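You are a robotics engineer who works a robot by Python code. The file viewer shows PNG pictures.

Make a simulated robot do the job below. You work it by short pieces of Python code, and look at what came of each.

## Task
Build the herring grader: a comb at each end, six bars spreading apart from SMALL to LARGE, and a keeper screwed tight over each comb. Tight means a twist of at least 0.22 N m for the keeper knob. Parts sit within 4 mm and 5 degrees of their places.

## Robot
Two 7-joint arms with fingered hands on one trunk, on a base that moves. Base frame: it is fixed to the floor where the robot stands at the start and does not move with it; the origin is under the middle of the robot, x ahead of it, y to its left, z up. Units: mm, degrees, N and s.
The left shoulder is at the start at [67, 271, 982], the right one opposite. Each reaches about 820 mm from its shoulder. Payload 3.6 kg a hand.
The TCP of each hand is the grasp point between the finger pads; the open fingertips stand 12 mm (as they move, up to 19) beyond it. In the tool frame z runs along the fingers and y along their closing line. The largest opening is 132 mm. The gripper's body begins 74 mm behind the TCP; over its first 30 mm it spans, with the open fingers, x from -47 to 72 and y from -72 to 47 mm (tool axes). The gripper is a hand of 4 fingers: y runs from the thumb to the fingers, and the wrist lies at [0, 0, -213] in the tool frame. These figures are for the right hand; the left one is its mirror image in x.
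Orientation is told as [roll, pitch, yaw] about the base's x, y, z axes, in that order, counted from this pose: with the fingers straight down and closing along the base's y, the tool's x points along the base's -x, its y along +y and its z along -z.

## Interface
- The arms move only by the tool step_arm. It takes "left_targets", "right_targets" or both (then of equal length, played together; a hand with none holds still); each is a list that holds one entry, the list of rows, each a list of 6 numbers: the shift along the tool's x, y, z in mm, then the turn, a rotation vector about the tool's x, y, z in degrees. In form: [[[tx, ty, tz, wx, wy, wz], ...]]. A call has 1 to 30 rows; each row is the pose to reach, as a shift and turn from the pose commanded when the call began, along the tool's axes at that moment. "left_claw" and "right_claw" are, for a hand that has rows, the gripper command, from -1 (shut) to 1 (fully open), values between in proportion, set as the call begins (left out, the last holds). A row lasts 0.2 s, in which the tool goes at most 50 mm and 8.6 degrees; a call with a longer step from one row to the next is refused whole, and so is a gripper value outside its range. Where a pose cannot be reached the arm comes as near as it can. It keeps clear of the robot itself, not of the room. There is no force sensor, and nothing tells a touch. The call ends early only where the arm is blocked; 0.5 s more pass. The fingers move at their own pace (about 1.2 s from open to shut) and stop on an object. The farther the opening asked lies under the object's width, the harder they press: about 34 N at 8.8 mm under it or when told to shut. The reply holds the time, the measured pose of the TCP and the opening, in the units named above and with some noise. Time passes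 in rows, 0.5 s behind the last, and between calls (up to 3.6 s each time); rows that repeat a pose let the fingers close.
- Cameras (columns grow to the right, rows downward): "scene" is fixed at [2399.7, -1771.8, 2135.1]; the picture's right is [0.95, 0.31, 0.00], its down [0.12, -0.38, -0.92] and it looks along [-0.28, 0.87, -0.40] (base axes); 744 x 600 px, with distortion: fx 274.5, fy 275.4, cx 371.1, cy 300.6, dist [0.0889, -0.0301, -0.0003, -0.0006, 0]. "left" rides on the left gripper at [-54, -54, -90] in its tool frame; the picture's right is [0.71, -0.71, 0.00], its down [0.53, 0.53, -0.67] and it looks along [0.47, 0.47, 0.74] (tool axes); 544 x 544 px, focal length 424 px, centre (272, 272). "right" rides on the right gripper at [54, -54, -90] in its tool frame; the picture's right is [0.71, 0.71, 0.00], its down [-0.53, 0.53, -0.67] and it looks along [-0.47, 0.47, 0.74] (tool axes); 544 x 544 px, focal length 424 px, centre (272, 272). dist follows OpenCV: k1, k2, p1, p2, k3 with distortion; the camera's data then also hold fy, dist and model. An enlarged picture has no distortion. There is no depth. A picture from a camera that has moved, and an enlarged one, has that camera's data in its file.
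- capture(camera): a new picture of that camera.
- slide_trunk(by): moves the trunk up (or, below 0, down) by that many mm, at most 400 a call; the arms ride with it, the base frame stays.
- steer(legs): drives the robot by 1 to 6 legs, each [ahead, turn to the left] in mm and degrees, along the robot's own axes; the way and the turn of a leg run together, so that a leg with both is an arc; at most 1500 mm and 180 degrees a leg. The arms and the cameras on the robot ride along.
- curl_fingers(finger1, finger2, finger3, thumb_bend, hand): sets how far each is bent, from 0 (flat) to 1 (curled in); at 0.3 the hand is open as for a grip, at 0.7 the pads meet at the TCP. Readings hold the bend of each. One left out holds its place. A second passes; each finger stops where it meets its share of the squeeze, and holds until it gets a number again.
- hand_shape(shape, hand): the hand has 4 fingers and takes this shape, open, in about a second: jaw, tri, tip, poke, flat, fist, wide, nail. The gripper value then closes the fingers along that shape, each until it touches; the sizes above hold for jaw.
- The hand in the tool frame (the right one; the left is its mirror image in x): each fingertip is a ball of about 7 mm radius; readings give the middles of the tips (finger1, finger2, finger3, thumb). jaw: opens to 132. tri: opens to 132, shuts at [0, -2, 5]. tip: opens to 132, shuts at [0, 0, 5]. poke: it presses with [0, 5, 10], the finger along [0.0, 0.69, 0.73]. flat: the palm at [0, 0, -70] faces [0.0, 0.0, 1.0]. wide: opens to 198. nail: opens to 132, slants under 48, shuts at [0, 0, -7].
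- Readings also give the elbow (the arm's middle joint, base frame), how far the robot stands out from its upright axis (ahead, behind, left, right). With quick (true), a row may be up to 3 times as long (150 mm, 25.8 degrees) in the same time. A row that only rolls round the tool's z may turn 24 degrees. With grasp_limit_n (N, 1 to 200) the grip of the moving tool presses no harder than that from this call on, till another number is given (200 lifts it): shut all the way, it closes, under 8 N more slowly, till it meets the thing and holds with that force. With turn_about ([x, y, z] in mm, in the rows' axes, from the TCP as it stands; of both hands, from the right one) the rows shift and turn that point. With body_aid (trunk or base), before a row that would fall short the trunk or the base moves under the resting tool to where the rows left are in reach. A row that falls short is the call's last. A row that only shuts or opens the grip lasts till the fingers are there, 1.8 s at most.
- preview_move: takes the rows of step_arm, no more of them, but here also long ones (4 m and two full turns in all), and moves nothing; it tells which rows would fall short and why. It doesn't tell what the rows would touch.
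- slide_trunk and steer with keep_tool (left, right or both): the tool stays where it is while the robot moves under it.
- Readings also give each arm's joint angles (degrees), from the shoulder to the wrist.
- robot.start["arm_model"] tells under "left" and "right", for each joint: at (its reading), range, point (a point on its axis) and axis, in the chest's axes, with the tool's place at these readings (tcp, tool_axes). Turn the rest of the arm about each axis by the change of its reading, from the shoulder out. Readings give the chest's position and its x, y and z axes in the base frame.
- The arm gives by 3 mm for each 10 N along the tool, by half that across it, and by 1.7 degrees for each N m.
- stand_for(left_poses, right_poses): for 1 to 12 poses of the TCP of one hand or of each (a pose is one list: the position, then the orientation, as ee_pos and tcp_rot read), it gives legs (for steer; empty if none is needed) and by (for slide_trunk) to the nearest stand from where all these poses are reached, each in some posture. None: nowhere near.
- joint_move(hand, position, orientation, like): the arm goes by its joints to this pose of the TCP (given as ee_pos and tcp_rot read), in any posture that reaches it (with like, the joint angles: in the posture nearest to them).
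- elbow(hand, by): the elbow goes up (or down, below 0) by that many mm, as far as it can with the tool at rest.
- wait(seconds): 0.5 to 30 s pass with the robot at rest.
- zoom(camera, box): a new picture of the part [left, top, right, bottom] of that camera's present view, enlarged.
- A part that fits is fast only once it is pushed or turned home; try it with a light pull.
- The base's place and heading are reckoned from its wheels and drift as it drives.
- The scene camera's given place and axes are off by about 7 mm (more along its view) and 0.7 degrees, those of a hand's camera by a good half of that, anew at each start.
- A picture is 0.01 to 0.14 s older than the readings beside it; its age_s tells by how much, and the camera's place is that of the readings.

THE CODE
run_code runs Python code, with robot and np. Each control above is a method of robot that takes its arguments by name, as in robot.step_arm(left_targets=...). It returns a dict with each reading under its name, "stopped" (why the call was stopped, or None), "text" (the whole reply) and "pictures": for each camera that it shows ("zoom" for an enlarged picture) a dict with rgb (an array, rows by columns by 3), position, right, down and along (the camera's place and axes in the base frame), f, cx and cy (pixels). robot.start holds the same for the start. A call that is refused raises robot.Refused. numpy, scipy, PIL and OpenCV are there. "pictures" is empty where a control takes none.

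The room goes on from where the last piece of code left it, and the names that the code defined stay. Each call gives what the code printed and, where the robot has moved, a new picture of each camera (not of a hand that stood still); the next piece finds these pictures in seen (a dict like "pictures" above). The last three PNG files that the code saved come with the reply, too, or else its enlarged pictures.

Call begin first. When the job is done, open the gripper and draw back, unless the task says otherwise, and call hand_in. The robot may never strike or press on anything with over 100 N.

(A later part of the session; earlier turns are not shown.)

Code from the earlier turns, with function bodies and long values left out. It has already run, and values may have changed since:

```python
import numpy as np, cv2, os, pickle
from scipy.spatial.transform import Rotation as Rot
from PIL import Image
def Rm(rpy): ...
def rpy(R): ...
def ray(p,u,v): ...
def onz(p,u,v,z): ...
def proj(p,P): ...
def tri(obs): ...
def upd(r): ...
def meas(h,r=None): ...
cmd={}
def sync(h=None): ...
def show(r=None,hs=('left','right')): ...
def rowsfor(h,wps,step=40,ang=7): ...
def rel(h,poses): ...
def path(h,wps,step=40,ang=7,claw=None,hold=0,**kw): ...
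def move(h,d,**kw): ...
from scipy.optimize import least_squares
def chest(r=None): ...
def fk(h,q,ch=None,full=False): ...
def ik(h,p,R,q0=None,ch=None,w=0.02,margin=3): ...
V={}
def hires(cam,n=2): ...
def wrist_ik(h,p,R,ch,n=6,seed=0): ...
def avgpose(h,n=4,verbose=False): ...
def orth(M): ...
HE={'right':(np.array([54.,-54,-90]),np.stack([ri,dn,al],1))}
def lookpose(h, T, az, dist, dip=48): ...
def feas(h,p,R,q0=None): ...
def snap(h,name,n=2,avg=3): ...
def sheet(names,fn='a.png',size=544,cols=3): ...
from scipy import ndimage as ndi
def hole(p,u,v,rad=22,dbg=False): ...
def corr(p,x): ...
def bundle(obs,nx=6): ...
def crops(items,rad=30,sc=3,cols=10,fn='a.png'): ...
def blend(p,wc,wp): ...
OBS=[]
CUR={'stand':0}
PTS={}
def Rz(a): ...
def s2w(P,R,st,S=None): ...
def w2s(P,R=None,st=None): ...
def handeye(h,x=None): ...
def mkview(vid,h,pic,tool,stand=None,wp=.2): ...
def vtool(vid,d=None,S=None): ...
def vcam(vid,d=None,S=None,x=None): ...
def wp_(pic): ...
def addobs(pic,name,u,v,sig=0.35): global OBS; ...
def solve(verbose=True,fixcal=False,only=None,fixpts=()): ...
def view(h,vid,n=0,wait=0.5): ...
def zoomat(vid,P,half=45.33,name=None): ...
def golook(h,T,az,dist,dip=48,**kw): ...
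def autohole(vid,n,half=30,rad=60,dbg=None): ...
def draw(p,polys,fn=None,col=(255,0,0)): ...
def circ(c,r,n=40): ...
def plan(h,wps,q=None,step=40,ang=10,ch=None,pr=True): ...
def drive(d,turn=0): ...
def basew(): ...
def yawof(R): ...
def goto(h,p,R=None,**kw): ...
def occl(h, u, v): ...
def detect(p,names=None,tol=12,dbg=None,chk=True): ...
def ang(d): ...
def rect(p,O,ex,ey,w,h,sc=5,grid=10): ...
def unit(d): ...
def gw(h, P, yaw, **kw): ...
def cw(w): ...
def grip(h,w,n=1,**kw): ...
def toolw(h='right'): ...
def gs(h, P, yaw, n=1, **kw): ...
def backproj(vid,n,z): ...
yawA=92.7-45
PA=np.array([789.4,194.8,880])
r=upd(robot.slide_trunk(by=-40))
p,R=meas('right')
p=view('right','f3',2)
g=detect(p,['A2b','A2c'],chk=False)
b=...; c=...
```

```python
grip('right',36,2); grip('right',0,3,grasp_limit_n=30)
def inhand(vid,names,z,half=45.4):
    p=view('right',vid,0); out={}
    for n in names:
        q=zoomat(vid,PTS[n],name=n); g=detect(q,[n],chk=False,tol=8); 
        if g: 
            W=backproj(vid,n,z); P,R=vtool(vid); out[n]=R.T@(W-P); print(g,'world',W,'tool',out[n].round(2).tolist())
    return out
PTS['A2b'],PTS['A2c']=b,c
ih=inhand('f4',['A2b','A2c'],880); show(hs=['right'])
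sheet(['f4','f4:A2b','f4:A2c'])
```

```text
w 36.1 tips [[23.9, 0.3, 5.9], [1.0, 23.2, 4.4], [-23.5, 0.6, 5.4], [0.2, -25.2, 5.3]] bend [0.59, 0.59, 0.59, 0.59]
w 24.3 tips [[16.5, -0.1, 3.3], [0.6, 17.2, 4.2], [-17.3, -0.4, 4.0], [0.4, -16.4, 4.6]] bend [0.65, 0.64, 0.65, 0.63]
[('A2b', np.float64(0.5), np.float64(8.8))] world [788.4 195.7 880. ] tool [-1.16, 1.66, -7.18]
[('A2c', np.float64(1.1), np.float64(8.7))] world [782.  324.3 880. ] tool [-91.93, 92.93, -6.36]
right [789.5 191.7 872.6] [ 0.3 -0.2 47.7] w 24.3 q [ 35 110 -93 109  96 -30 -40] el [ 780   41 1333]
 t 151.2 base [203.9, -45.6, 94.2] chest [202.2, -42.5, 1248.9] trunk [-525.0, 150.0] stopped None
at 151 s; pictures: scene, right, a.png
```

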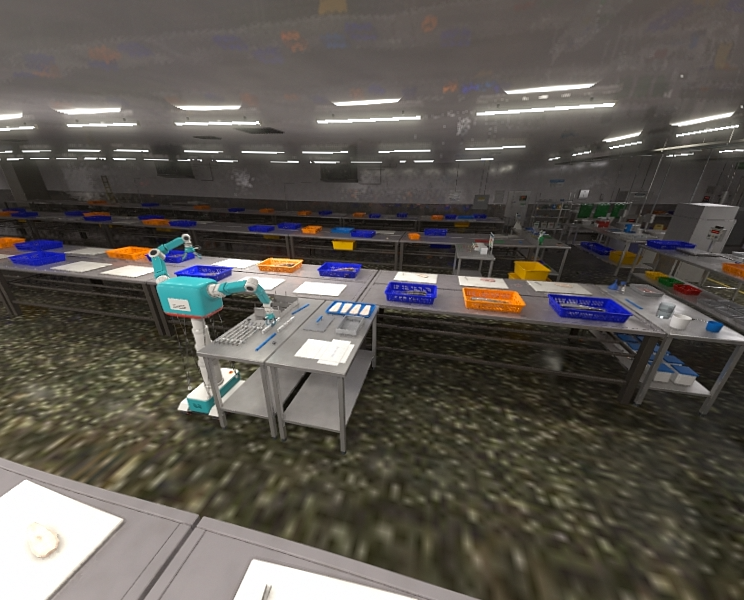

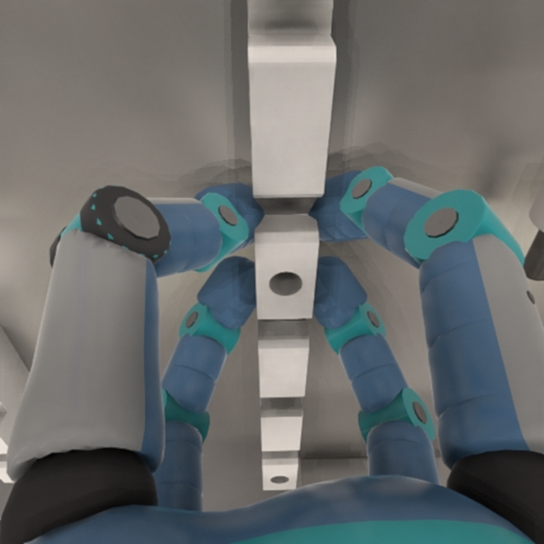

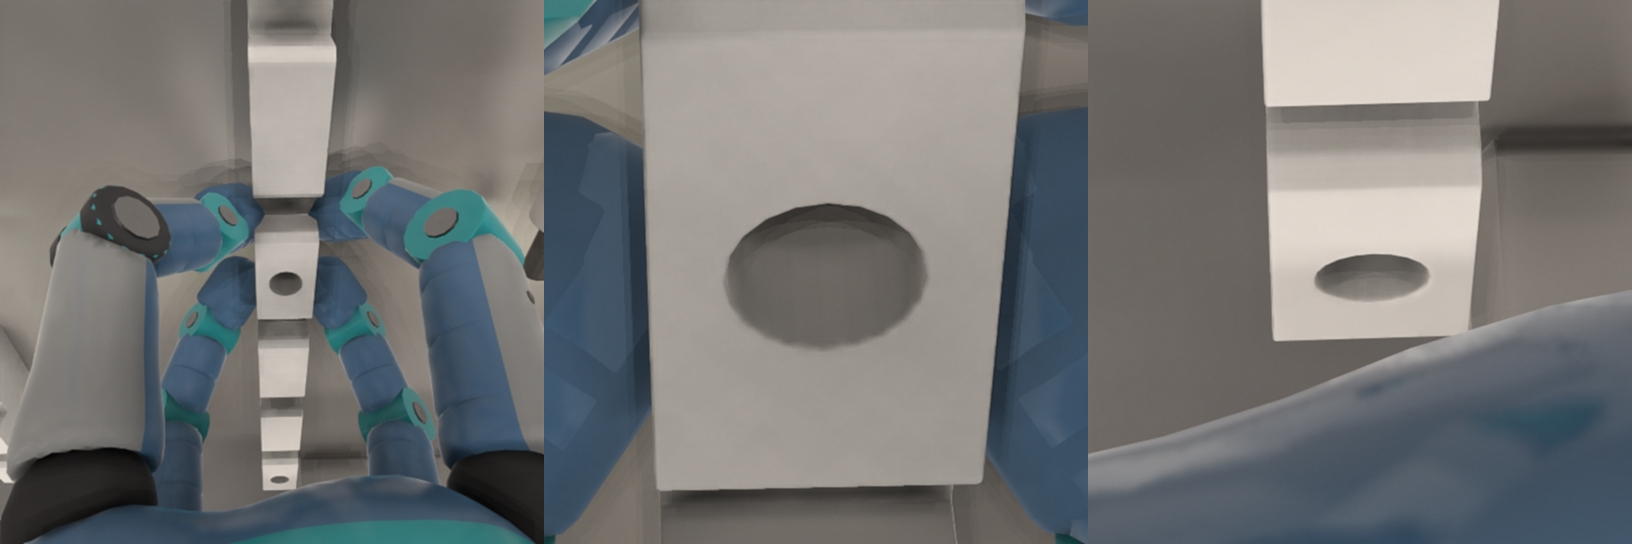

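```python
def toolcam(p,h='right'):   # picture with its pose in the tool frame
    q=dict(p); t,Rc=handeye(h); q['position']=t; q['right'],q['down'],q['along']=Rc.T; return q
def zoomtool(P,half=45.4,h='right'):
    q=toolcam(dict(f=424.5,cx=272,cy=272),h); u,v=np.clip(proj(q,P),half,544-half)
    return toolcam(robot.zoom(camera=h,box=[float(u-half),float(v-half),float(u+half),float(v+half)])['pictures']['zoom'],h)
def recheck(ih):
    out={};L=[]
    for n,P in ih.items():
        q=zoomtool(P); u,v=proj(q,P); d=np.linalg.norm(P-q['position']); hh=hole(q,u,v,rad=int(q['f']*7.5/d)); L.append(q)
        if hh is None: print(n,'miss'); continue
        out[n]=onz(q,hh[0],hh[1],P[2]); print(n,'shift',(out[n]-P).round(2).tolist())
    return out,L
sync('right'); move('right',[0,0,20],step=5); move('right',[0,0,60],step=15)
o,L=recheck(ih); sheet(L,cols=2); show(hs=['right'])
```

```text
A2b shift [-0.13, 0.31, 0.0]
A2c shift [1.87, -1.31, -0.0]
right [792.9 193.3 952.9] [ 0.2 -0.1 47.7] w 24.4 q [ 38 122 -88 116 105 -39 -47] el [ 766    2 1385]
 t 153.5 base [203.9, -45.6, 94.2] chest [202.1, -42.7, 1248.9] trunk [-525.0, 150.0] stopped None
at 153 s; pictures: scene, right, a.png
```

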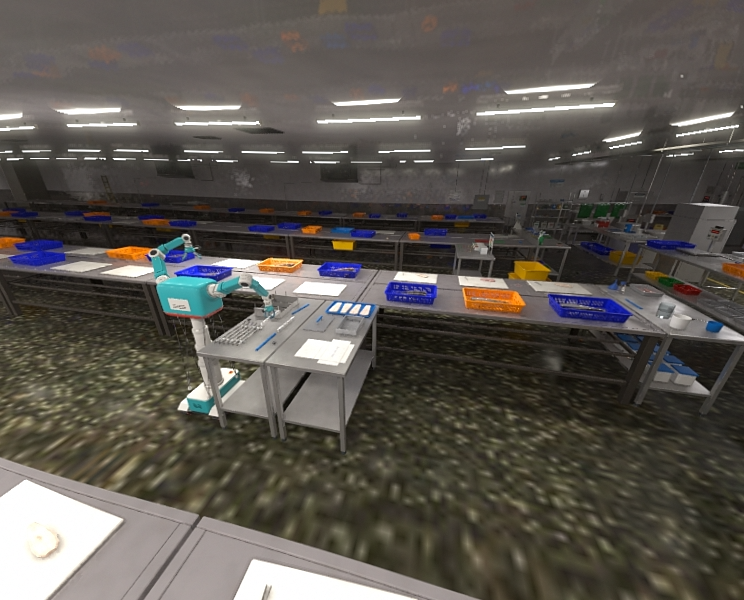

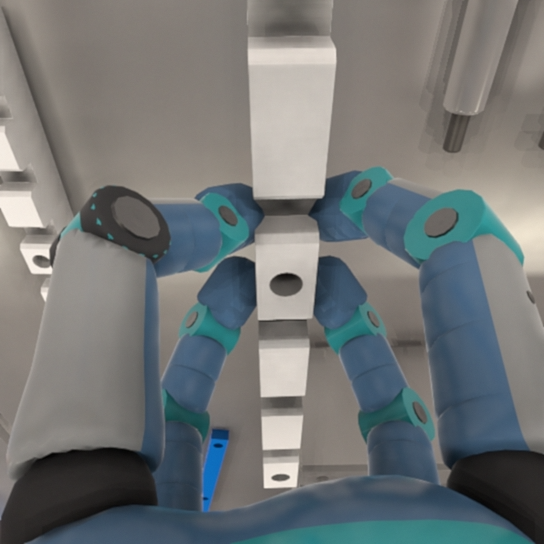

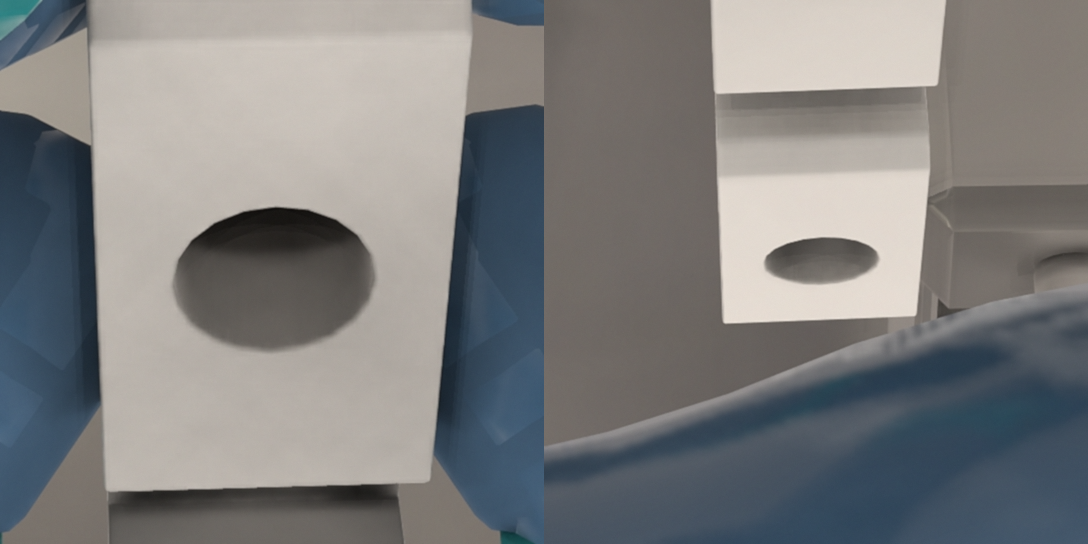

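```python
def seg(a,b,sp=2.,pol=0):
    a,b=np.array(a,float),np.array(b,float); n=max(2,int(np.linalg.norm(b-a)/sp)); t=unit(b-a)
    return [np.r_[a+(b-a)*(i+.5)/n,t] for i in range(n)]
def ring(c,r,n=24,a0=0,a1=360):
    return [np.r_[np.array(c,float)+r*np.array([np.cos(a),np.sin(a),0]),-np.sin(a),np.cos(a),0] for a in np.radians(np.linspace(a0,a1,n,endpoint=False))]
def comb_model(pitch,xmin=-60):
    sl=[pitch*(i-2.5) for i in range(6)]; ed=[-140]+[x+s for x in sl for s in(-7,7)]+[140]; M=[]
    for a,b in zip(ed[::2],ed[1::2]):
        if b<xmin: continue
        for y in (-8,8): M+=seg([max(a+1,xmin),y,0],[b-1,y,0],2)
        if b>0: M+=seg([b,-7,0],[b,7,0],1.2)
    return np.array(M+ring([0,0,0],4.4)+ring([128,0,0],4.4))
def edgefit(pics,M,P,R,sig=(3,3,3,3,3,3),search=(1.5,.8,.4),chan=None,thr=1.5,drawfn=None,verbose=True):
    P0,Rr=np.array(P,float),np.array(R,float); x=np.zeros(6)
    G=[ndi.gaussian_filter(p['rgb'].astype(float),(1,1,0)) for p in pics]
    def pose(x): return P0+Rr@x[:3],Rr@Rot.from_rotvec(np.radians(x[3:])).as_matrix()
    for s in search:
        Pn,Rn=pose(x); X=M[:,:3]@Rn.T+Pn; T=M[:,3:6]@Rn.T; C=[]
        for k,p in enumerate(pics):
            W=p['rgb'].shape[0]; uv=proj(p,X); t=proj(p,X+T*.1)-uv; t/=np.linalg.norm(t,axis=1)[:,None]; nrm=np.stack([-t[:,1],t[:,0]],1)
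            dep=(X-p['position'])@p['along']; mm=p['f']/dep
            for i in np.nonzero((uv>8).all(1)&(uv<W-8).all(1)&(dep>20))[0]:
                L=max(3,int(s*mm[i])); ss=np.arange(-L-1,L+1.01,.5); pr=0
                for o in (-2,0,2):
                    pts=uv[i]+ss[:,None]*nrm[i]+o*t[i]-.5
                    pr=pr+np.stack([ndi.map_coordinates(G[k][...,c],[pts[:,1],pts[:,0]],order=1,mode='nearest') for c in range(3)],1)/3
                g=np.sqrt(np.mean((pr[2:]-pr[:-2])**2,1)); j=np.argmax(g*np.exp(-.5*(ss[1:-1]/L/1.2)**2))
                while 0<j<len(g)-1 and max(g[j-1],g[j+1])>g[j]: j+=1 if g[j+1]>g[j-1] else -1
                if g[j]<thr or j in(0,len(g)-1): continue
                d=.5*(g[j-1]-g[j+1])/(g[j-1]-2*g[j]+g[j+1]-1e-9)
                C.append((k,i,*(uv[i]+(ss[1+j]+.5*d)*nrm[i]),*nrm[i]))
        C=np.array(C); K=C[:,0].astype(int); I=C[:,1].astype(int)
        def f(x):
            Pn,Rn=pose(x); X=M[I,:3]@Rn.T+Pn; r=np.zeros(len(C))
            for k,p in enumerate(pics):
                m=K==k
                if m.any(): r[m]=((proj(p,X[m])-C[m,2:4])*C[m,4:6]).sum(1)
            return np.r_[r,x/np.array(sig)]
        so=least_squares(f,x,loss='cauchy',f_scale=1.0); x=so.x
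    r=so.fun[:-6]; sd=np.sqrt(np.diag(np.linalg.inv(so.jac.T@so.jac+1e-9*np.eye(6))))
    if verbose: print('edges',len(C),'inl',int((abs(r)<1.5).sum()),'med',np.median(abs(r)).round(2),'dx',x.round(2).tolist(),'sd',sd.round(2).tolist())
    Pn,Rn=pose(x)
    if drawfn:
        L=[]
        for p in pics:
            im=p['rgb'].copy()
            for u,v in proj(p,M[:,:3]@Rn.T+Pn):
                if abs(u)<5000 and abs(v)<5000: cv2.circle(im,(int((u-.5)*16),int((v-.5)*16)),20,(255,0,0),-1,cv2.LINE_AA,4)
            L.append(dict(rgb=im))
        sheet(L,drawfn,cols=min(3,len(L)))
    return Pn,Rn
def frame_from(b,c,up):
    x=unit(c-b); y=unit(np.cross(up,x)); return np.stack([x,y,np.cross(x,y)],1)
def strip(h='right',boxes=((190,20,370,200),(195,180,365,350),(195,335,365,505))):
    return [toolcam(robot.zoom(camera=h,box=list(b))['pictures']['zoom'],h) for b in boxes]
MA=comb_model(42); MB=comb_model(30)
Rg=frame_from(ih['A2b'],ih['A2c'],[0,0,-1])
print('on table'); Pt,Rt=edgefit([toolcam(V['f4:A2b']),toolcam(V['f4:A2c']),toolcam(V['f4'])],MA,ih['A2b'],Rg)
P,R=vtool('f4'); print(P+R@Pt,Rot.from_matrix(R@Rt).as_euler('xyz',degrees=True).round(2).tolist())
Ph,Rh_=edgefit(strip(),MA,Pt,Rt,drawfn='a.png'); print(Ph)
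```

```text
on table
edges 368 inl 346 med 0.2 dx [-0.52, -0.08, 0.94, -1.37, 0.15, 0.05] sd [0.1, 0.01, 0.1, 0.19, 0.03, 0.01]
[788.5 195.2 880.9] [-1.3, 0.15, 92.9]
edges 224 inl 210 med 0.19 dx [0.41, 0.13, -0.1, -0.5, 0.44, 0.14] sd [0.11, 0.01, 0.1, 0.28, 0.03, 0.01]
[-1.   1.6 -8. ]
at 153 s; pictures: a.png
```

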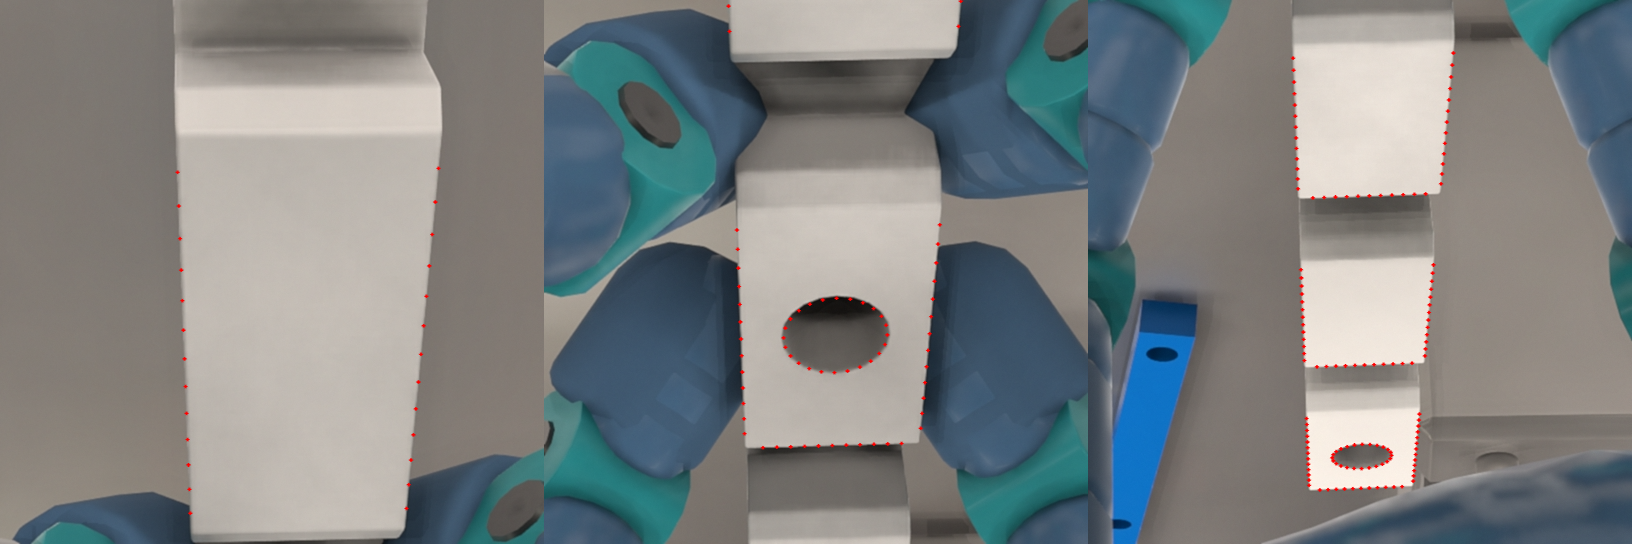

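```python
for vid in ('f2','f3'):
    Pw,Rw=edgefit([wp_(V[vid])],MA,b,frame_from(b,c,[0,0,1])); print(vid,Pw,Rot.from_matrix(Rw).as_euler('xyz',degrees=True).round(2).tolist())
HOLD={'P':Ph,'R':Rh_}
def part2tool(Pw,Rw): R=Rw@HOLD['R'].T; return Pw-R@HOLD['P'],R
def partw(vid=None):
    P,R=vtool(vid) if vid else toolw(); return P+R@HOLD['P'],R@HOLD['R']
def gpart(Pw,Rw,n=1,**kw):
    P,R=part2tool(np.array(Pw,float),Rw); return gs('right',P,R,n=n,**kw)
def eul(R): return Rot.from_matrix(R).as_euler('xyz',degrees=True).round(2).tolist()
FA=4.1; RF=Rz(FA); ex,ey=RF[:,0],RF[:,1]; ez=np.array([0,0,1.])
sync('right'); move('right',[0,0,110],step=25)
gpart([720,280,1070],Rz(50),ang=6); gpart(np.r_[PTS['L1'][:2],1045]+15*ex-24*ey,RF,ang=6)
show(hs=['right']); print(partw()[0],eul(partw()[1]))
def pinmodel(n,P,C):
    stud=n[1]=='1'; d=unit(np.r_[(P-C)[:2],0]); s=np.array([-d[1],d[0],0])
    M=ring([0,0,0],3 if stud else 1.9,16); z0=-2.5 if stud else -6
    for sg in (-1,1): M+=seg(s*sg*(3.85 if stud else 4)+[0,0,z0],s*sg*(3.85 if stud else 4)+[0,0,z0-(10 if n in SHORT else 25)],1.5)
    return np.array(M)
SHORT=set()
def pinobs(vid,n,L=None,add=True,search=(2.5,1.2,.6)):
    p=zoomat(vid,PTS[n]-[0,0,8],name=n)
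    if p is None: return
    q=wp_(p); M=pinmodel(n,PTS[n],q['position'])
    P,R=edgefit([q],M,PTS[n],np.eye(3),sig=(2,2,2,.01,.01,.01),search=search,thr=.7,verbose=False)
    u,v=proj(q,P); print(vid,n,'off',(onz(q,u,v,PTS[n][2])-PTS[n]).round(2).tolist())
    if add: addobs(p,n,u,v,sig=.4)
    if L is not None: L.append(draw(p,[m[:3]+P for m in M[::2]]))
view('right','g0'); L=[]; pinobs('g0','L1',L,False); pinobs('g0','L2',L,False); sheet(L,cols=2)
```

```text
edges 222 inl 211 med 0.14 dx [-0.64, -0.47, -0.43, -0.19, 0.03, 0.01] sd [0.22, 0.02, 0.31, 0.71, 0.09, 0.02]
f2 [789.4 195.  879.6] [-0.19, 0.03, 92.65]
edges 222 inl 211 med 0.16 dx [0.57, 0.03, -0.35, 0.1, -0.04, 0.02] sd [0.21, 0.02, 0.25, 0.63, 0.07, 0.02]
f3 [788.8 196.2 879.7] [0.1, -0.04, 92.67]
right [ 641.2  336.8 1035.1] [  2.    0.6 -41.1] w 24.3 q [ 45 102 -54 119  95 -74  77] el [ 777   86 1324]
 t 159.1 base [203.9, -45.6, 94.2] chest [202.2, -42.2, 1248.7] trunk [-525.0, 150.0] stopped None
[ 641.9  339.2 1043.2] [-0.03, -0.04, 4.22]
g0 L1 off [0.36, -0.4, 0.0]
g0 L2 off [-0.38, -1.08, 0.0]
at 160 s; pictures: scene, right, a.png
```

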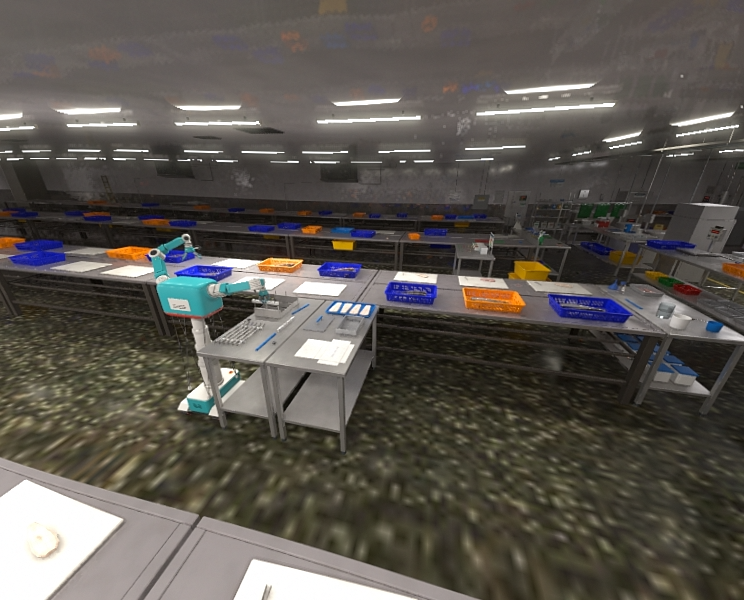

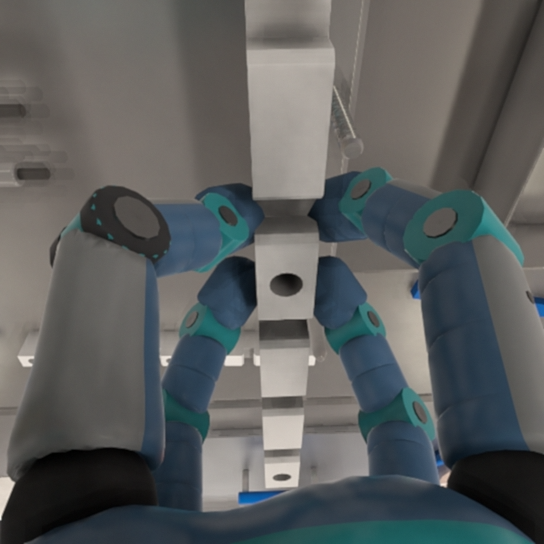

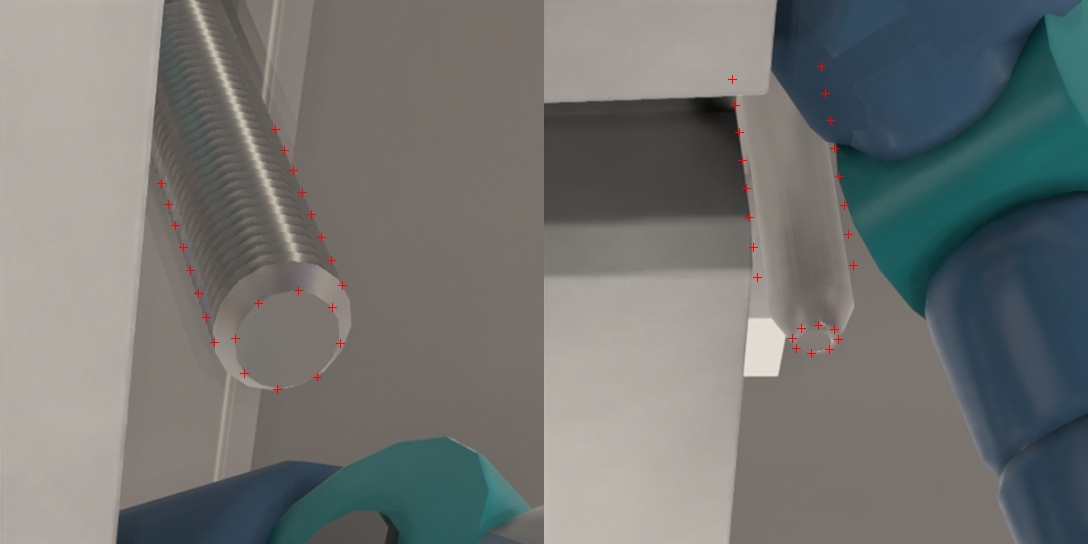

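```python
OBS[:]=[o for o in OBS if o[0]!='f4']
pinobs('g0','L1'); pinobs('g0','L2')
L=[]
for i,(a,b_,z) in enumerate([(15,24,1040),(22,-22,1032)]):
    gpart(np.r_[PTS['L1'][:2],z]+a*ex+b_*ey,RF,step=20); vid='g%d'%(i+1); view('right',vid); print(partw()[0],eul(partw()[1]))
    pinobs(vid,'L1',L); pinobs(vid,'L2',L)
sd=solve(); print({n:(PTS[n],sd[n]) for n in ['L0','L1','L2']},ang(PTS['L2']-PTS['L0']))
HOLD['P'],HOLD['R']=edgefit(strip(),MA,HOLD['P'],HOLD['R'])
sheet(L,cols=4,size=400)
for i in range(3):
    gpart(np.r_[PTS['L1'][:2],1029],RF,step=10); print(partw()[0]-PTS['L1'],eul(partw()[1]))
```

```text
g0 L1 off [0.36, -0.4, 0.0]
g0 L2 off [-0.38, -1.08, 0.0]
[ 641.7  389.8 1040.2] [-0.1, 0.03, 4.42]
g1 L1 off [0.86, 0.4, 0.0]
g1 L2 off [0.87, 0.19, 0.0]
[ 648.   342.8 1032.6] [0.25, 0.1, 3.91]
g2 L1 off [-0.46, -0.14, 0.0]
g2 L2 off [-0.45, -0.36, 0.0]
obs rms/sig 0.28 pose rms [0.34, 0.32, 0.34, 0.03, 0.04, 0.04]
right [-4.14, 0.38, -1.93, 0.31, 0.37, 0.06] sd [0.33, 0.59, 0.89, 0.04, 0.06, 0.08]
stand 1 [-1.11, 2.12, -0.01] sd [0.85, 0.93, 0.07]
{'L0': (array([499.3, 355. , 986.3]), array([0.7, 0.7, 1. ])), 'L1': (array([627. , 364.1, 992.4]), array([0.5, 0.6, 1. ])), 'L2': (array([754.8, 373.2, 986.2]), array([0.5, 0.5, 1. ]))} 4.092680579915213
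edges 224 inl 201 med 0.18 dx [-0.17, -0.04, 0.13, -0.07, -0.19, 0.34] sd [0.12, 0.01, 0.1, 0.28, 0.03, 0.01]
[ 0.6  0.2 36.3] [0.11, -0.17, 4.26]
[-0.6  1.4 36.4] [-0.24, -0.09, 3.77]
[ 1.6 -0.6 37.2] [0.26, -0.03, 4.26]
at 165 s; pictures: scene, right, a.png
```

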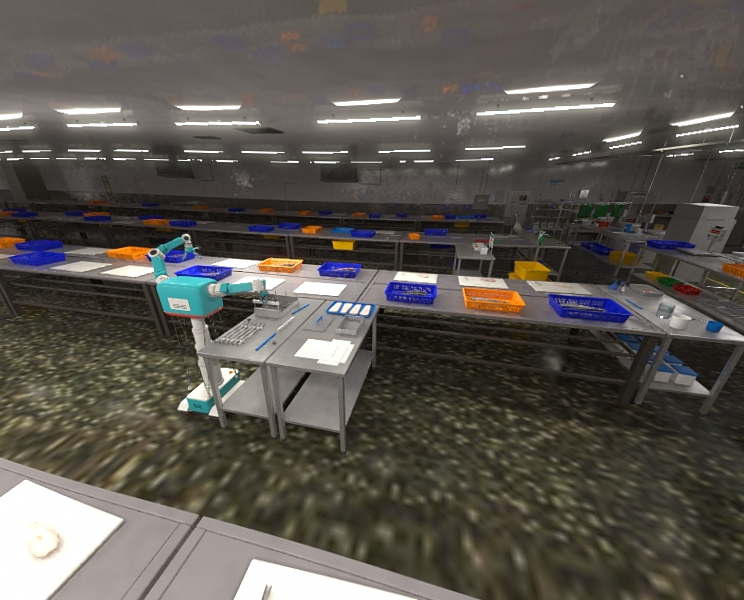

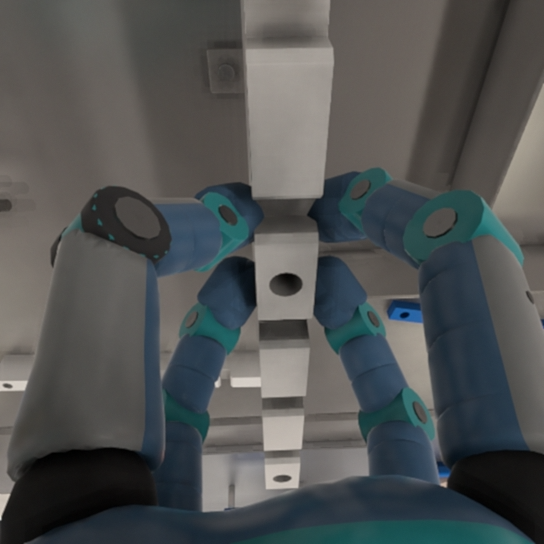

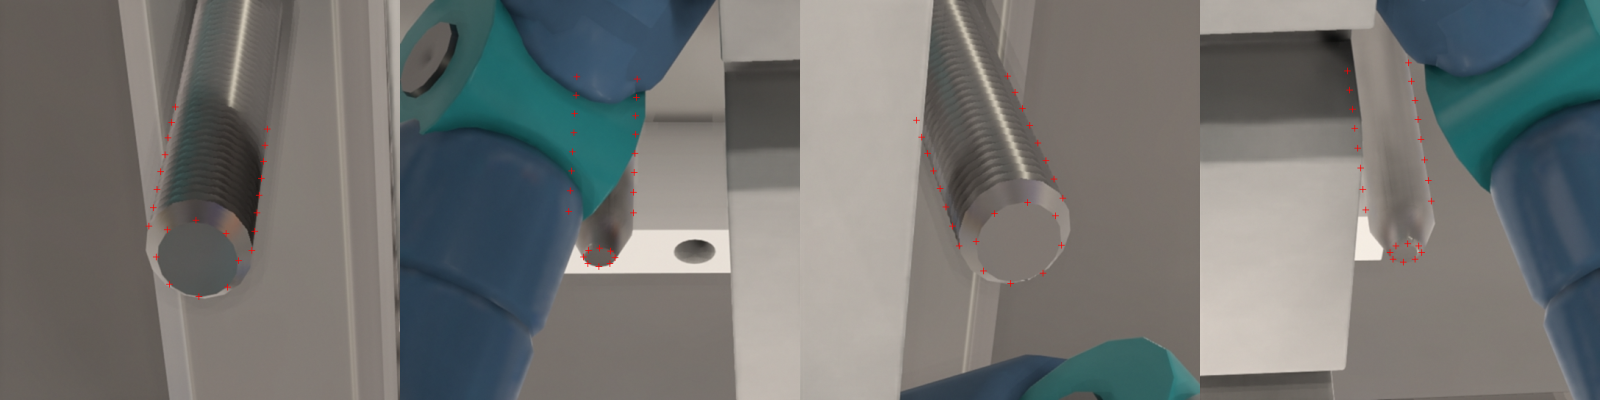

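```python
base=cmd['right']; rec=[]
for i,d in enumerate([(0,0,2),(0,0,0),(0,0,2),(0,0,0),(2,0,0),(0,0,0),(-2,0,0),(0,0,0),(0,2,0),(0,0,0),(0,-2,0),(0,0,0)]):
    goto('right',base[0]+d,base[1]); P,R=meas('right')
    z=robot.zoom(camera='right',box=[360,269,450,359])['pictures']['zoom']
    hh=hole(z,272,275,rad=70)
    Rp=orth(np.stack([z['right'],z['down'],z['along']],1))@HE['right'][1].T; Pp=z['position']-Rp@HE['right'][0]
    Pc,Rc=s2w(*cmd['right'],CUR['stand']); t,Rh=handeye('right'); q=dict(z); q['position']=Pc+Rc@t; q['right'],q['down'],q['along']=(Rc@Rh).T
    row=np.r_[P-cmd['right'][0],Rot.from_matrix(R@base[1].T).as_rotvec(degrees=True),Pp-cmd['right'][0],Rot.from_matrix(Rp@base[1].T).as_rotvec(degrees=True),(onz(q,hh[0],hh[1],PTS['k2a'][2])-PTS['k2a'])[:2]]
    rec.append(row); print(d,row.round(2).tolist())
rec=np.array(rec); print(rec.mean(0).round(2).tolist()); print(rec.std(0).round(2).tolist())
Image.fromarray(z['rgb']).save('a.png')
```

```text
(0, 0, 2) [1.53, -1.33, -0.02, 0.26, -0.01, 0.16, 1.91, -0.58, 0.64, 0.05, 0.08, 0.18, -2.86, -1.32]
(0, 0, 0) [1.03, -2.23, 0.18, 0.33, 0.07, 0.16, 1.61, -1.09, 1.74, 0.13, 0.02, 0.15, -2.1, -0.82]
(0, 0, 2) [1.83, -1.03, 0.28, 0.12, -0.02, 0.17, 1.81, -1.0, 1.85, 0.15, 0.01, 0.19, -2.62, -0.39]
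(0, 0, 0) [0.93, -2.53, 0.28, 0.05, -0.09, 0.17, 1.15, -2.34, 2.39, 0.22, -0.01, 0.15, -2.27, -0.21]
(2, 0, 0) [1.33, -1.03, 0.18, 0.05, -0.09, 0.17, 0.76, -2.05, 1.62, 0.18, 0.18, 0.12, -2.28, -0.33]
(0, 0, 0) [1.23, -1.03, 1.38, 0.05, -0.09, 0.17, 0.76, -2.57, 2.5, 0.26, -0.01, 0.16, -3.36, -0.86]
(-2, 0, 0) [0.43, -1.13, 2.18, 0.19, -0.08, 0.26, 1.09, -1.39, 2.92, 0.18, -0.04, 0.23, -3.15, -1.4]
(0, 0, 0) [1.43, -2.23, 0.08, 0.26, -0.01, 0.26, 0.92, -0.83, 3.28, 0.19, 0.07, 0.2, -3.2, -0.46]
(0, 2, 0) [0.03, -1.43, 1.48, 0.18, 0.06, 0.17, 1.38, -1.67, 3.32, 0.2, 0.04, 0.16, -2.93, -0.48]
(0, 0, 0) [-0.17, -0.33, 1.98, 0.18, 0.06, 0.17, -0.42, -0.07, 1.73, 0.24, 0.11, 0.11, -2.22, -1.96]
(0, -2, 0) [0.93, -1.53, 1.38, 0.18, 0.06, 0.17, 1.1, -1.95, 2.15, 0.28, 0.03, 0.15, -2.33, -1.16]
(0, 0, 0) [-1.37, -0.43, 0.88, 0.18, 0.06, 0.17, 1.03, -1.97, 2.48, 0.16, -0.01, 0.28, -2.26, -0.74]
[0.77, -1.36, 0.86, 0.17, -0.01, 0.18, 1.09, -1.46, 2.22, 0.19, 0.04, 0.17, -2.63, -0.84]
[0.86, 0.66, 0.76, 0.08, 0.06, 0.04, 0.58, 0.73, 0.73, 0.06, 0.06, 0.05, 0.43, 0.5]
at 174 s; pictures: scene, a.png
```

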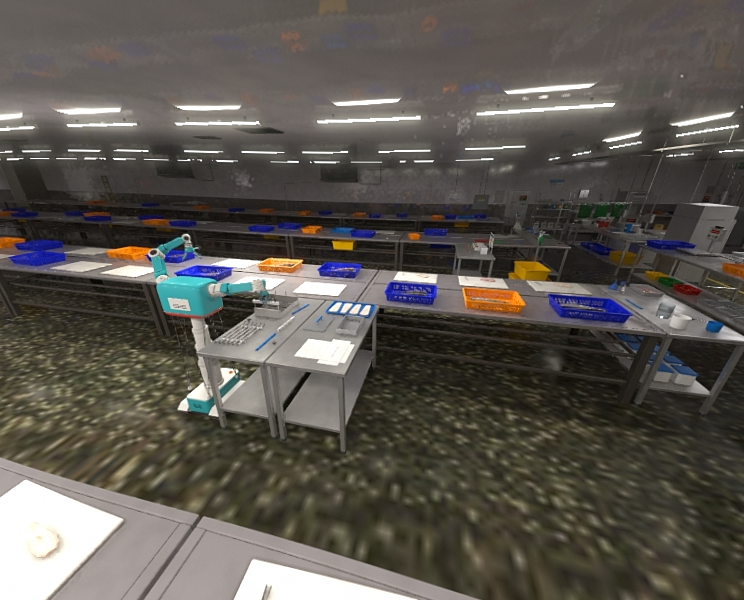

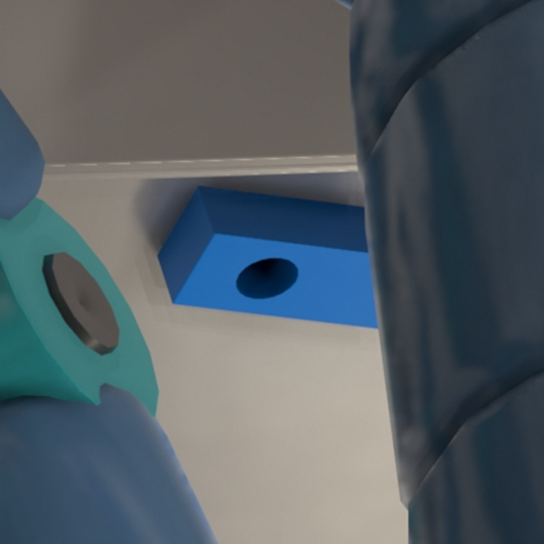

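```python
def shiftcmd(h,dp,dr):
    cmd[h]=(cmd[h][0]+np.array(dp),Rot.from_rotvec(np.radians(dr)).as_matrix()@cmd[h][1])
def lag(h='right'):
    P,R=meas(h); return np.r_[P-cmd[h][0],Rot.from_matrix(R@cmd[h][1].T).as_rotvec(degrees=True)]
def est(h='right',n=6,apply=True,amp=.7):
    b=cmd[h]; E=[]
    for i in range(n):
        goto(h,b[0]+[0,0,amp*(i%2==0)],b[1]); e=lag(h)
        z=robot.capture(camera=h)['pictures'][h]; Rp=orth(np.stack([z['right'],z['down'],z['along']],1))@HE[h][1].T; Pp=z['position']-Rp@HE[h][0]
        e2=np.r_[Pp-cmd[h][0],Rot.from_matrix(Rp@cmd[h][1].T).as_rotvec(degrees=True)]-[.2,-.3,1,0,0,0]
        E.append(.6*e+.4*e2)
    m=np.mean(E,0); print('est',m.round(2).tolist())
    if apply: shiftcmd(h,m[:3],m[3:])
    return m
def cpart(Pw,Rw,**kw):
    P,R=part2tool(np.array(Pw,float),Rw); return gw('right',P,R,**kw)
shiftcmd('right',[.85,-1.35,1.0],[.18,0,.18])
cpart(np.r_[PTS['L1'][:2],1025],RF,step=3); est(n=4)
for z in (1025,1021,1018):
    cpart(np.r_[PTS['L1'][:2],z],RF,step=1.5); print(z,lag().round(2).tolist())
_=edgefit(strip(),MA,HOLD['P'],HOLD['R'],drawfn='a.png')
```

```text
est [0.18, 0.55, -1.07, 0.19, 0.02, 0.16]
1025 [0.53, 0.17, -1.12, -0.3, -0.18, -0.33]
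1021 [0.03, -0.63, 0.38, -0.3, -0.18, -0.33]
1018 [-0.57, -0.53, 0.38, -0.3, -0.18, -0.33]
edges 224 inl 202 med 0.21 dx [-0.03, -0.16, -0.1, 0.3, -0.29, 0.08] sd [0.13, 0.02, 0.12, 0.3, 0.03, 0.01]
at 180 s; pictures: scene, right, a.png
```

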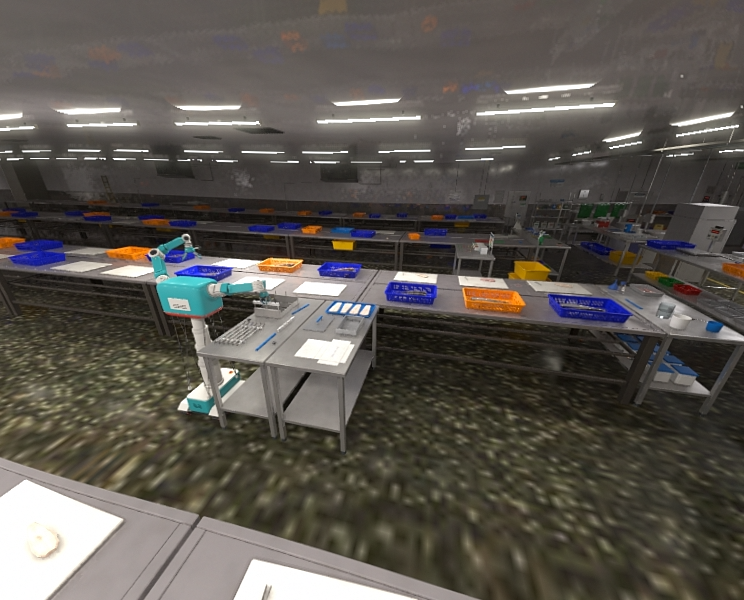

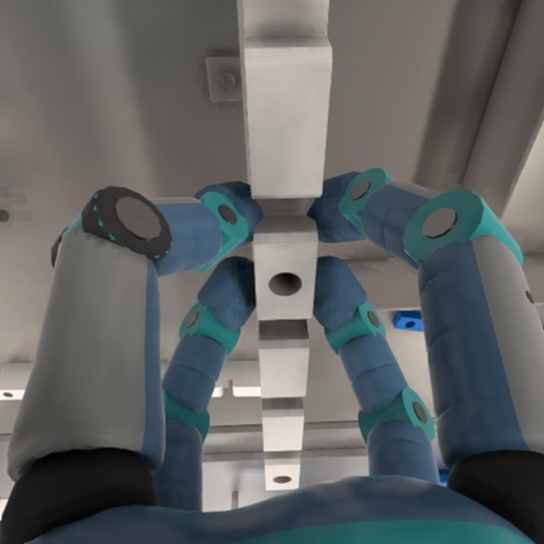

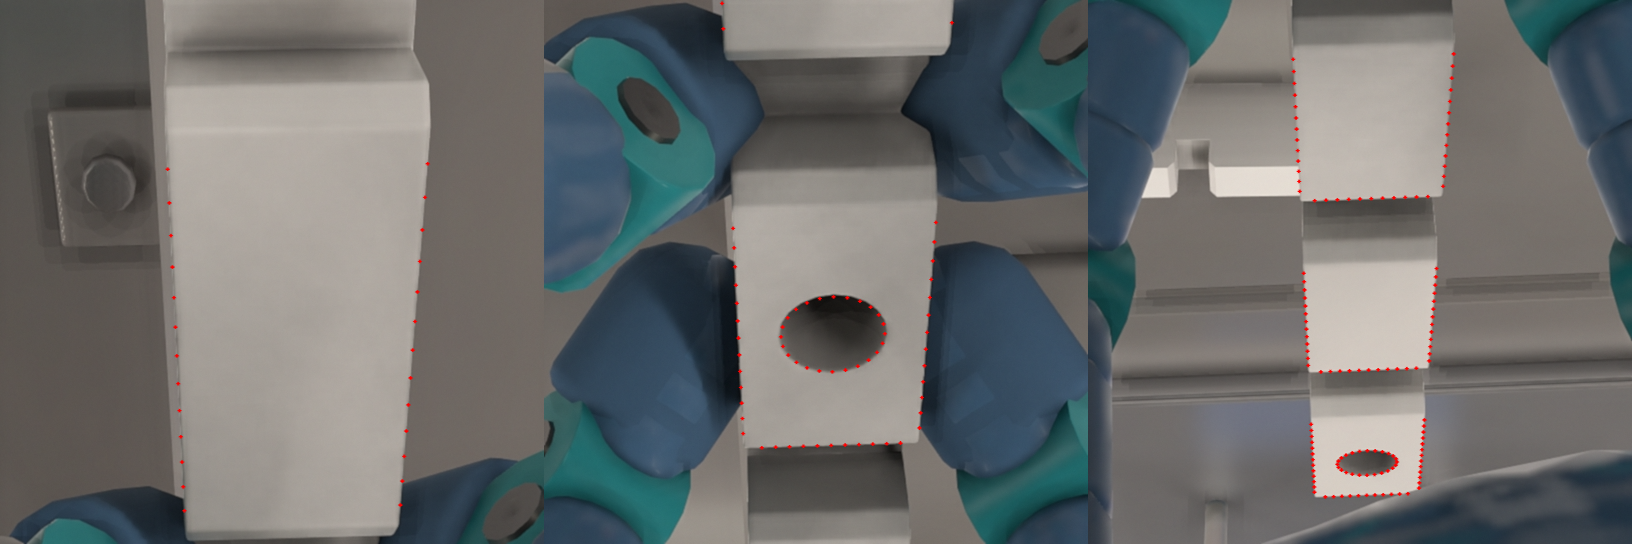

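```python
def lower(C,Rw,zs,M,step=2,maxlag=3,maxtilt=1.5):
    for z in zs:
        cpart(np.r_[C[:2],z],Rw,step=step); l=lag()
        Pn,Rn=edgefit(strip(),M,HOLD['P'],HOLD['R'],search=(3,1.5,.6),verbose=False,drawfn='a.png')
        d=np.r_[HOLD['R'].T@(Pn-HOLD['P']),Rot.from_matrix(HOLD['R'].T@Rn).as_rotvec(degrees=True)]
        print(z,'lag',l.round(1).tolist(),'in hand',d.round(1).tolist())
        if l[2]+d[2]>maxlag or abs(d[4])>maxtilt: return False
    return True
lower(PTS['L1'],RF,(1012,1006,995,982,974),MA)
```

```text
1012 lag [-0.5, -1.4, -0.0, -0.4, -0.1, -0.3] in hand [-0.0, -0.2, -0.1, 0.3, -0.3, 0.1]
1006 lag [-0.7, 0.7, 0.8, -0.4, -0.1, -0.3] in hand [-0.2, -0.2, 0.0, 0.4, -0.4, 0.2]
995 lag [-0.4, -0.2, -0.0, -0.4, -0.1, -0.2] in hand [-0.2, -0.2, -0.0, 0.3, -0.4, 0.2]
982 lag [0.0, -0.8, -0.5, -0.3, -0.0, -0.3] in hand [-0.2, -0.2, -0.0, 0.2, -0.4, 0.3]
974 lag [0.1, -0.3, 1.4, -0.4, -0.3, -0.3] in hand [-0.3, -0.2, -0.0, 0.1, -0.6, 0.3]
at 187 s; pictures: scene, right, a.png
```

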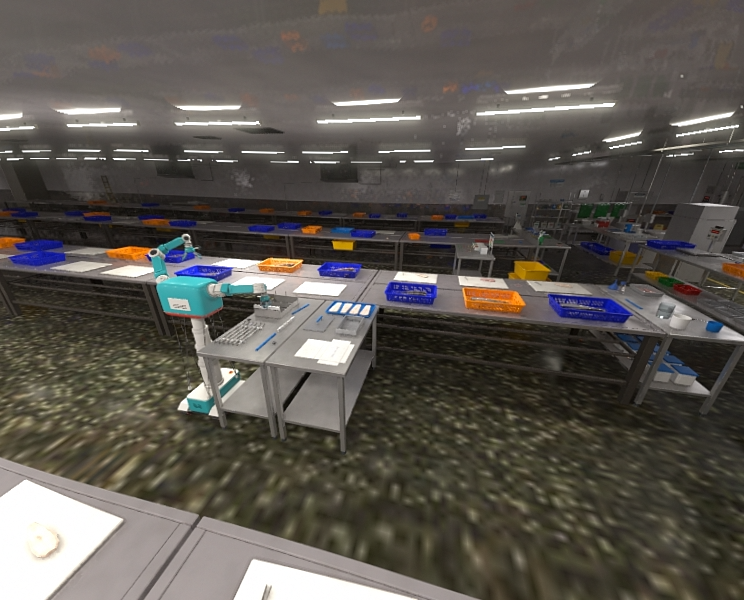

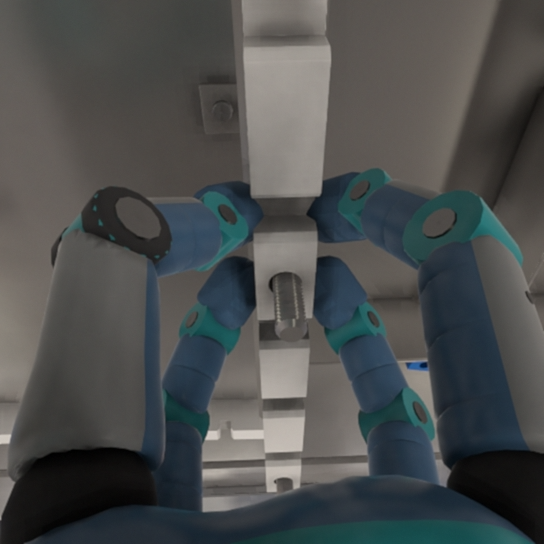

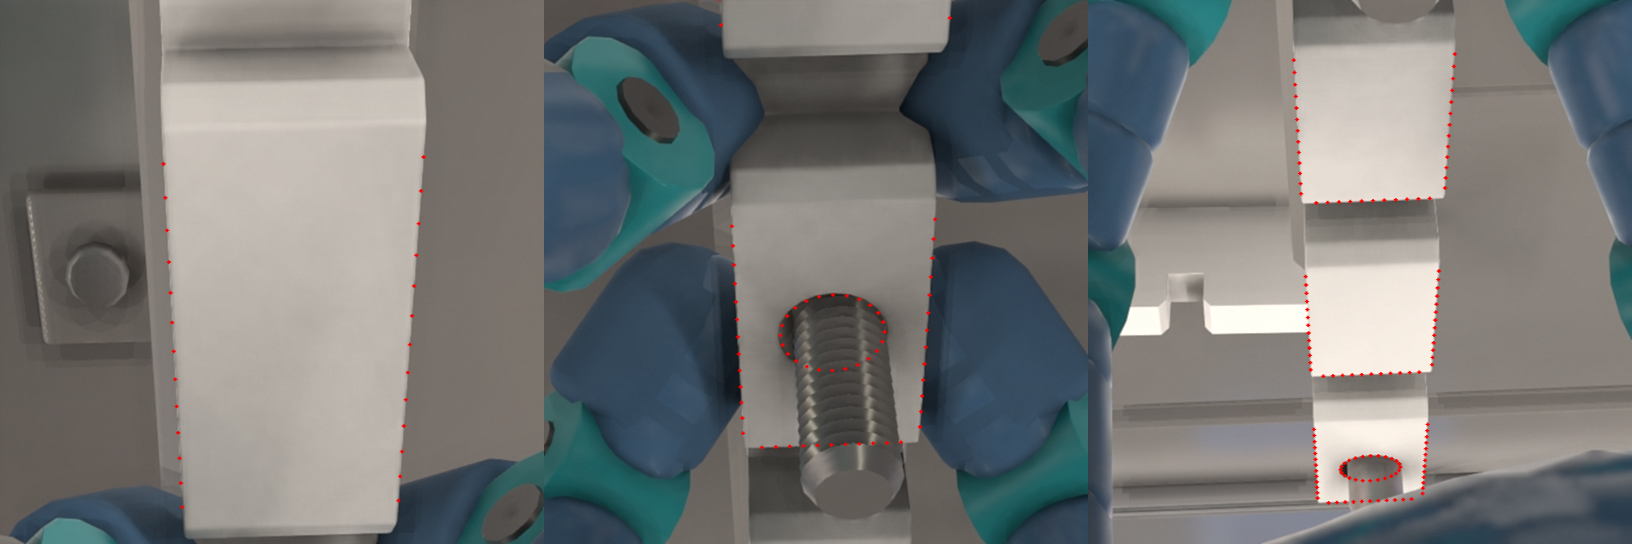

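```python
lower(PTS['L1'],RF,(970,967),MA,step=1.5)
cpart(np.r_[PTS['L1'][:2],970],RF,step=2)
grip('right',50,3); move('right',[0,0,70],step=12)
p=view('right','h0',2); Pw,Rw=edgefit([wp_(p)],MA,np.r_[PTS['L1'][:2],970.5],RF,sig=(1,1,3,.3,1,.3),drawfn='a.png'); print(Pw,eul(Rw)); show(hs=['right'])
```

```text
970 lag [-1.0, -1.8, 2.1, -0.4, -0.1, -0.3] in hand [-0.3, -0.2, -0.0, 0.1, -0.5, 0.3]
967 lag [-1.0, -0.0, 2.2, -0.2, 0.0, -0.3] in hand [-0.2, -0.2, 0.1, -0.0, -0.2, 0.3]
w 51.2 tips [[32.1, -0.1, 5.4], [0.5, 31.7, 4.6], [-31.3, -0.5, 5.4], [-0.8, -32.0, 5.1]] bend [0.55, 0.55, 0.55, 0.55]
edges 195 inl 189 med 0.13 dx [-0.75, 0.03, 0.0, -0.07, -0.08, -0.01] sd [0.21, 0.03, 0.39, 0.32, 0.14, 0.02]
[626.3 364.1 970.5] [-0.07, -0.08, 4.09]
right [ 626.8  361.7 1033.8] [  1.7   0.6 -41.9] w 51.4 q [ 46  95 -52 116  93 -78  80] el [ 773  113 1302]
 t 193.9 base [203.9, -45.6, 94.2] chest [201.8, -41.5, 1251.1] trunk [-525.0, 150.0] stopped None
at 194 s; pictures: scene, right, a.png
```

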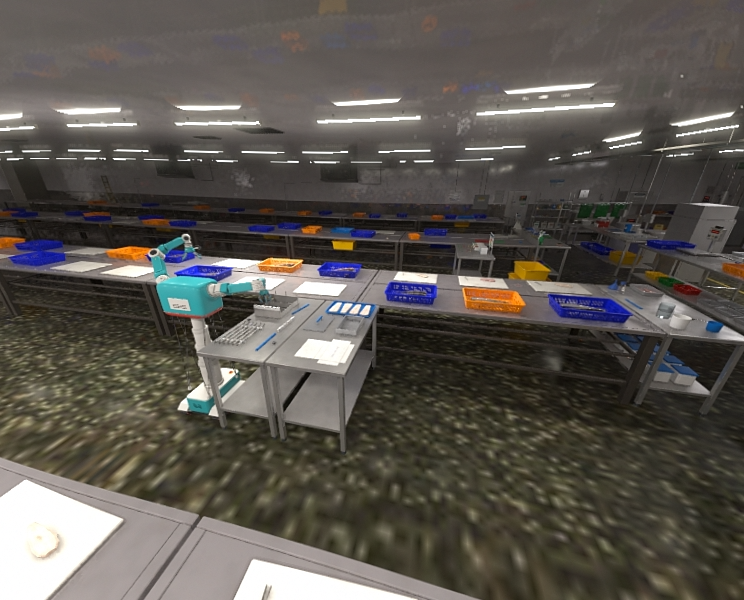

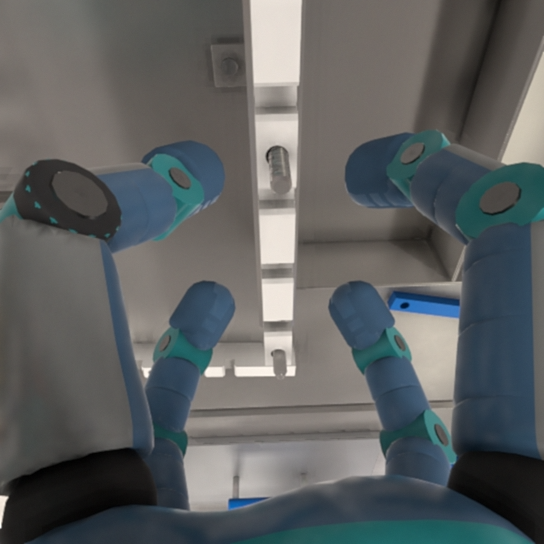

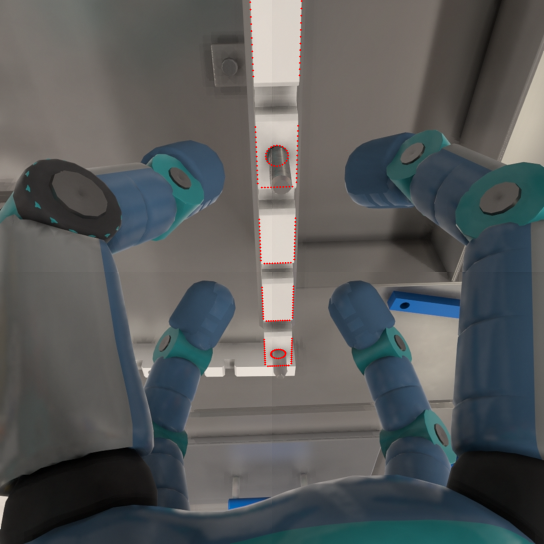

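```python
yawB=ang(PTS['Bc']-PTS['Ba'])-45
gw('right',[640,364,1070],-41); gw('right',[*PTS['Bb'][:2],1050],yawB); gw('right',[*PTS['Bb'][:2],905],yawB,step=20)
est(n=4)
def cmdcam(p,h='right'):   # picture posed by the tracked command
    P,R=s2w(*cmd[h],CUR['stand']); t,Rh=handeye(h); q=dict(p); q['position']=P+R@t; q['right'],q['down'],q['along']=(R@Rh).T; return q
p=view('right','i0',2); print(detect(p,['Bb','Bc'],chk=False)); show(hs=['right'])
Pw,Rw=edgefit([cmdcam(p)],MB,PTS['Bb'],Rz(yawB+45),sig=(3,3,.1,.1,.1,2),drawfn='a.png'); print(Pw,eul(Rw),PTS['Bb'])
```

```text
est [-0.56, -2.29, 0.37, -0.47, 0.09, -0.22]
[('Bb', np.float64(0.6), np.float64(8.4)), ('Bc', np.float64(1.0), np.float64(8.7))]
right [907.6 259.8 905.2] [-0.3  0.4 46.3] w 51.4 q [ 30 102 -78  75 122 -49 -72] el [ 788   67 1299]
 t 202.0 base [203.9, -45.6, 94.2] chest [202.6, -41.8, 1246.9] trunk [-525.0, 150.0] stopped None
edges 210 inl 199 med 0.14 dx [-0.39, -0.3, -0.8, -0.01, 0.04, 0.02] sd [0.21, 0.02, 0.25, 0.1, 0.07, 0.02]
[907.2 263.  879.1] [-0.01, 0.04, 91.56] [906.9 263.4 879.9]
at 202 s; pictures: scene, right, a.png
```

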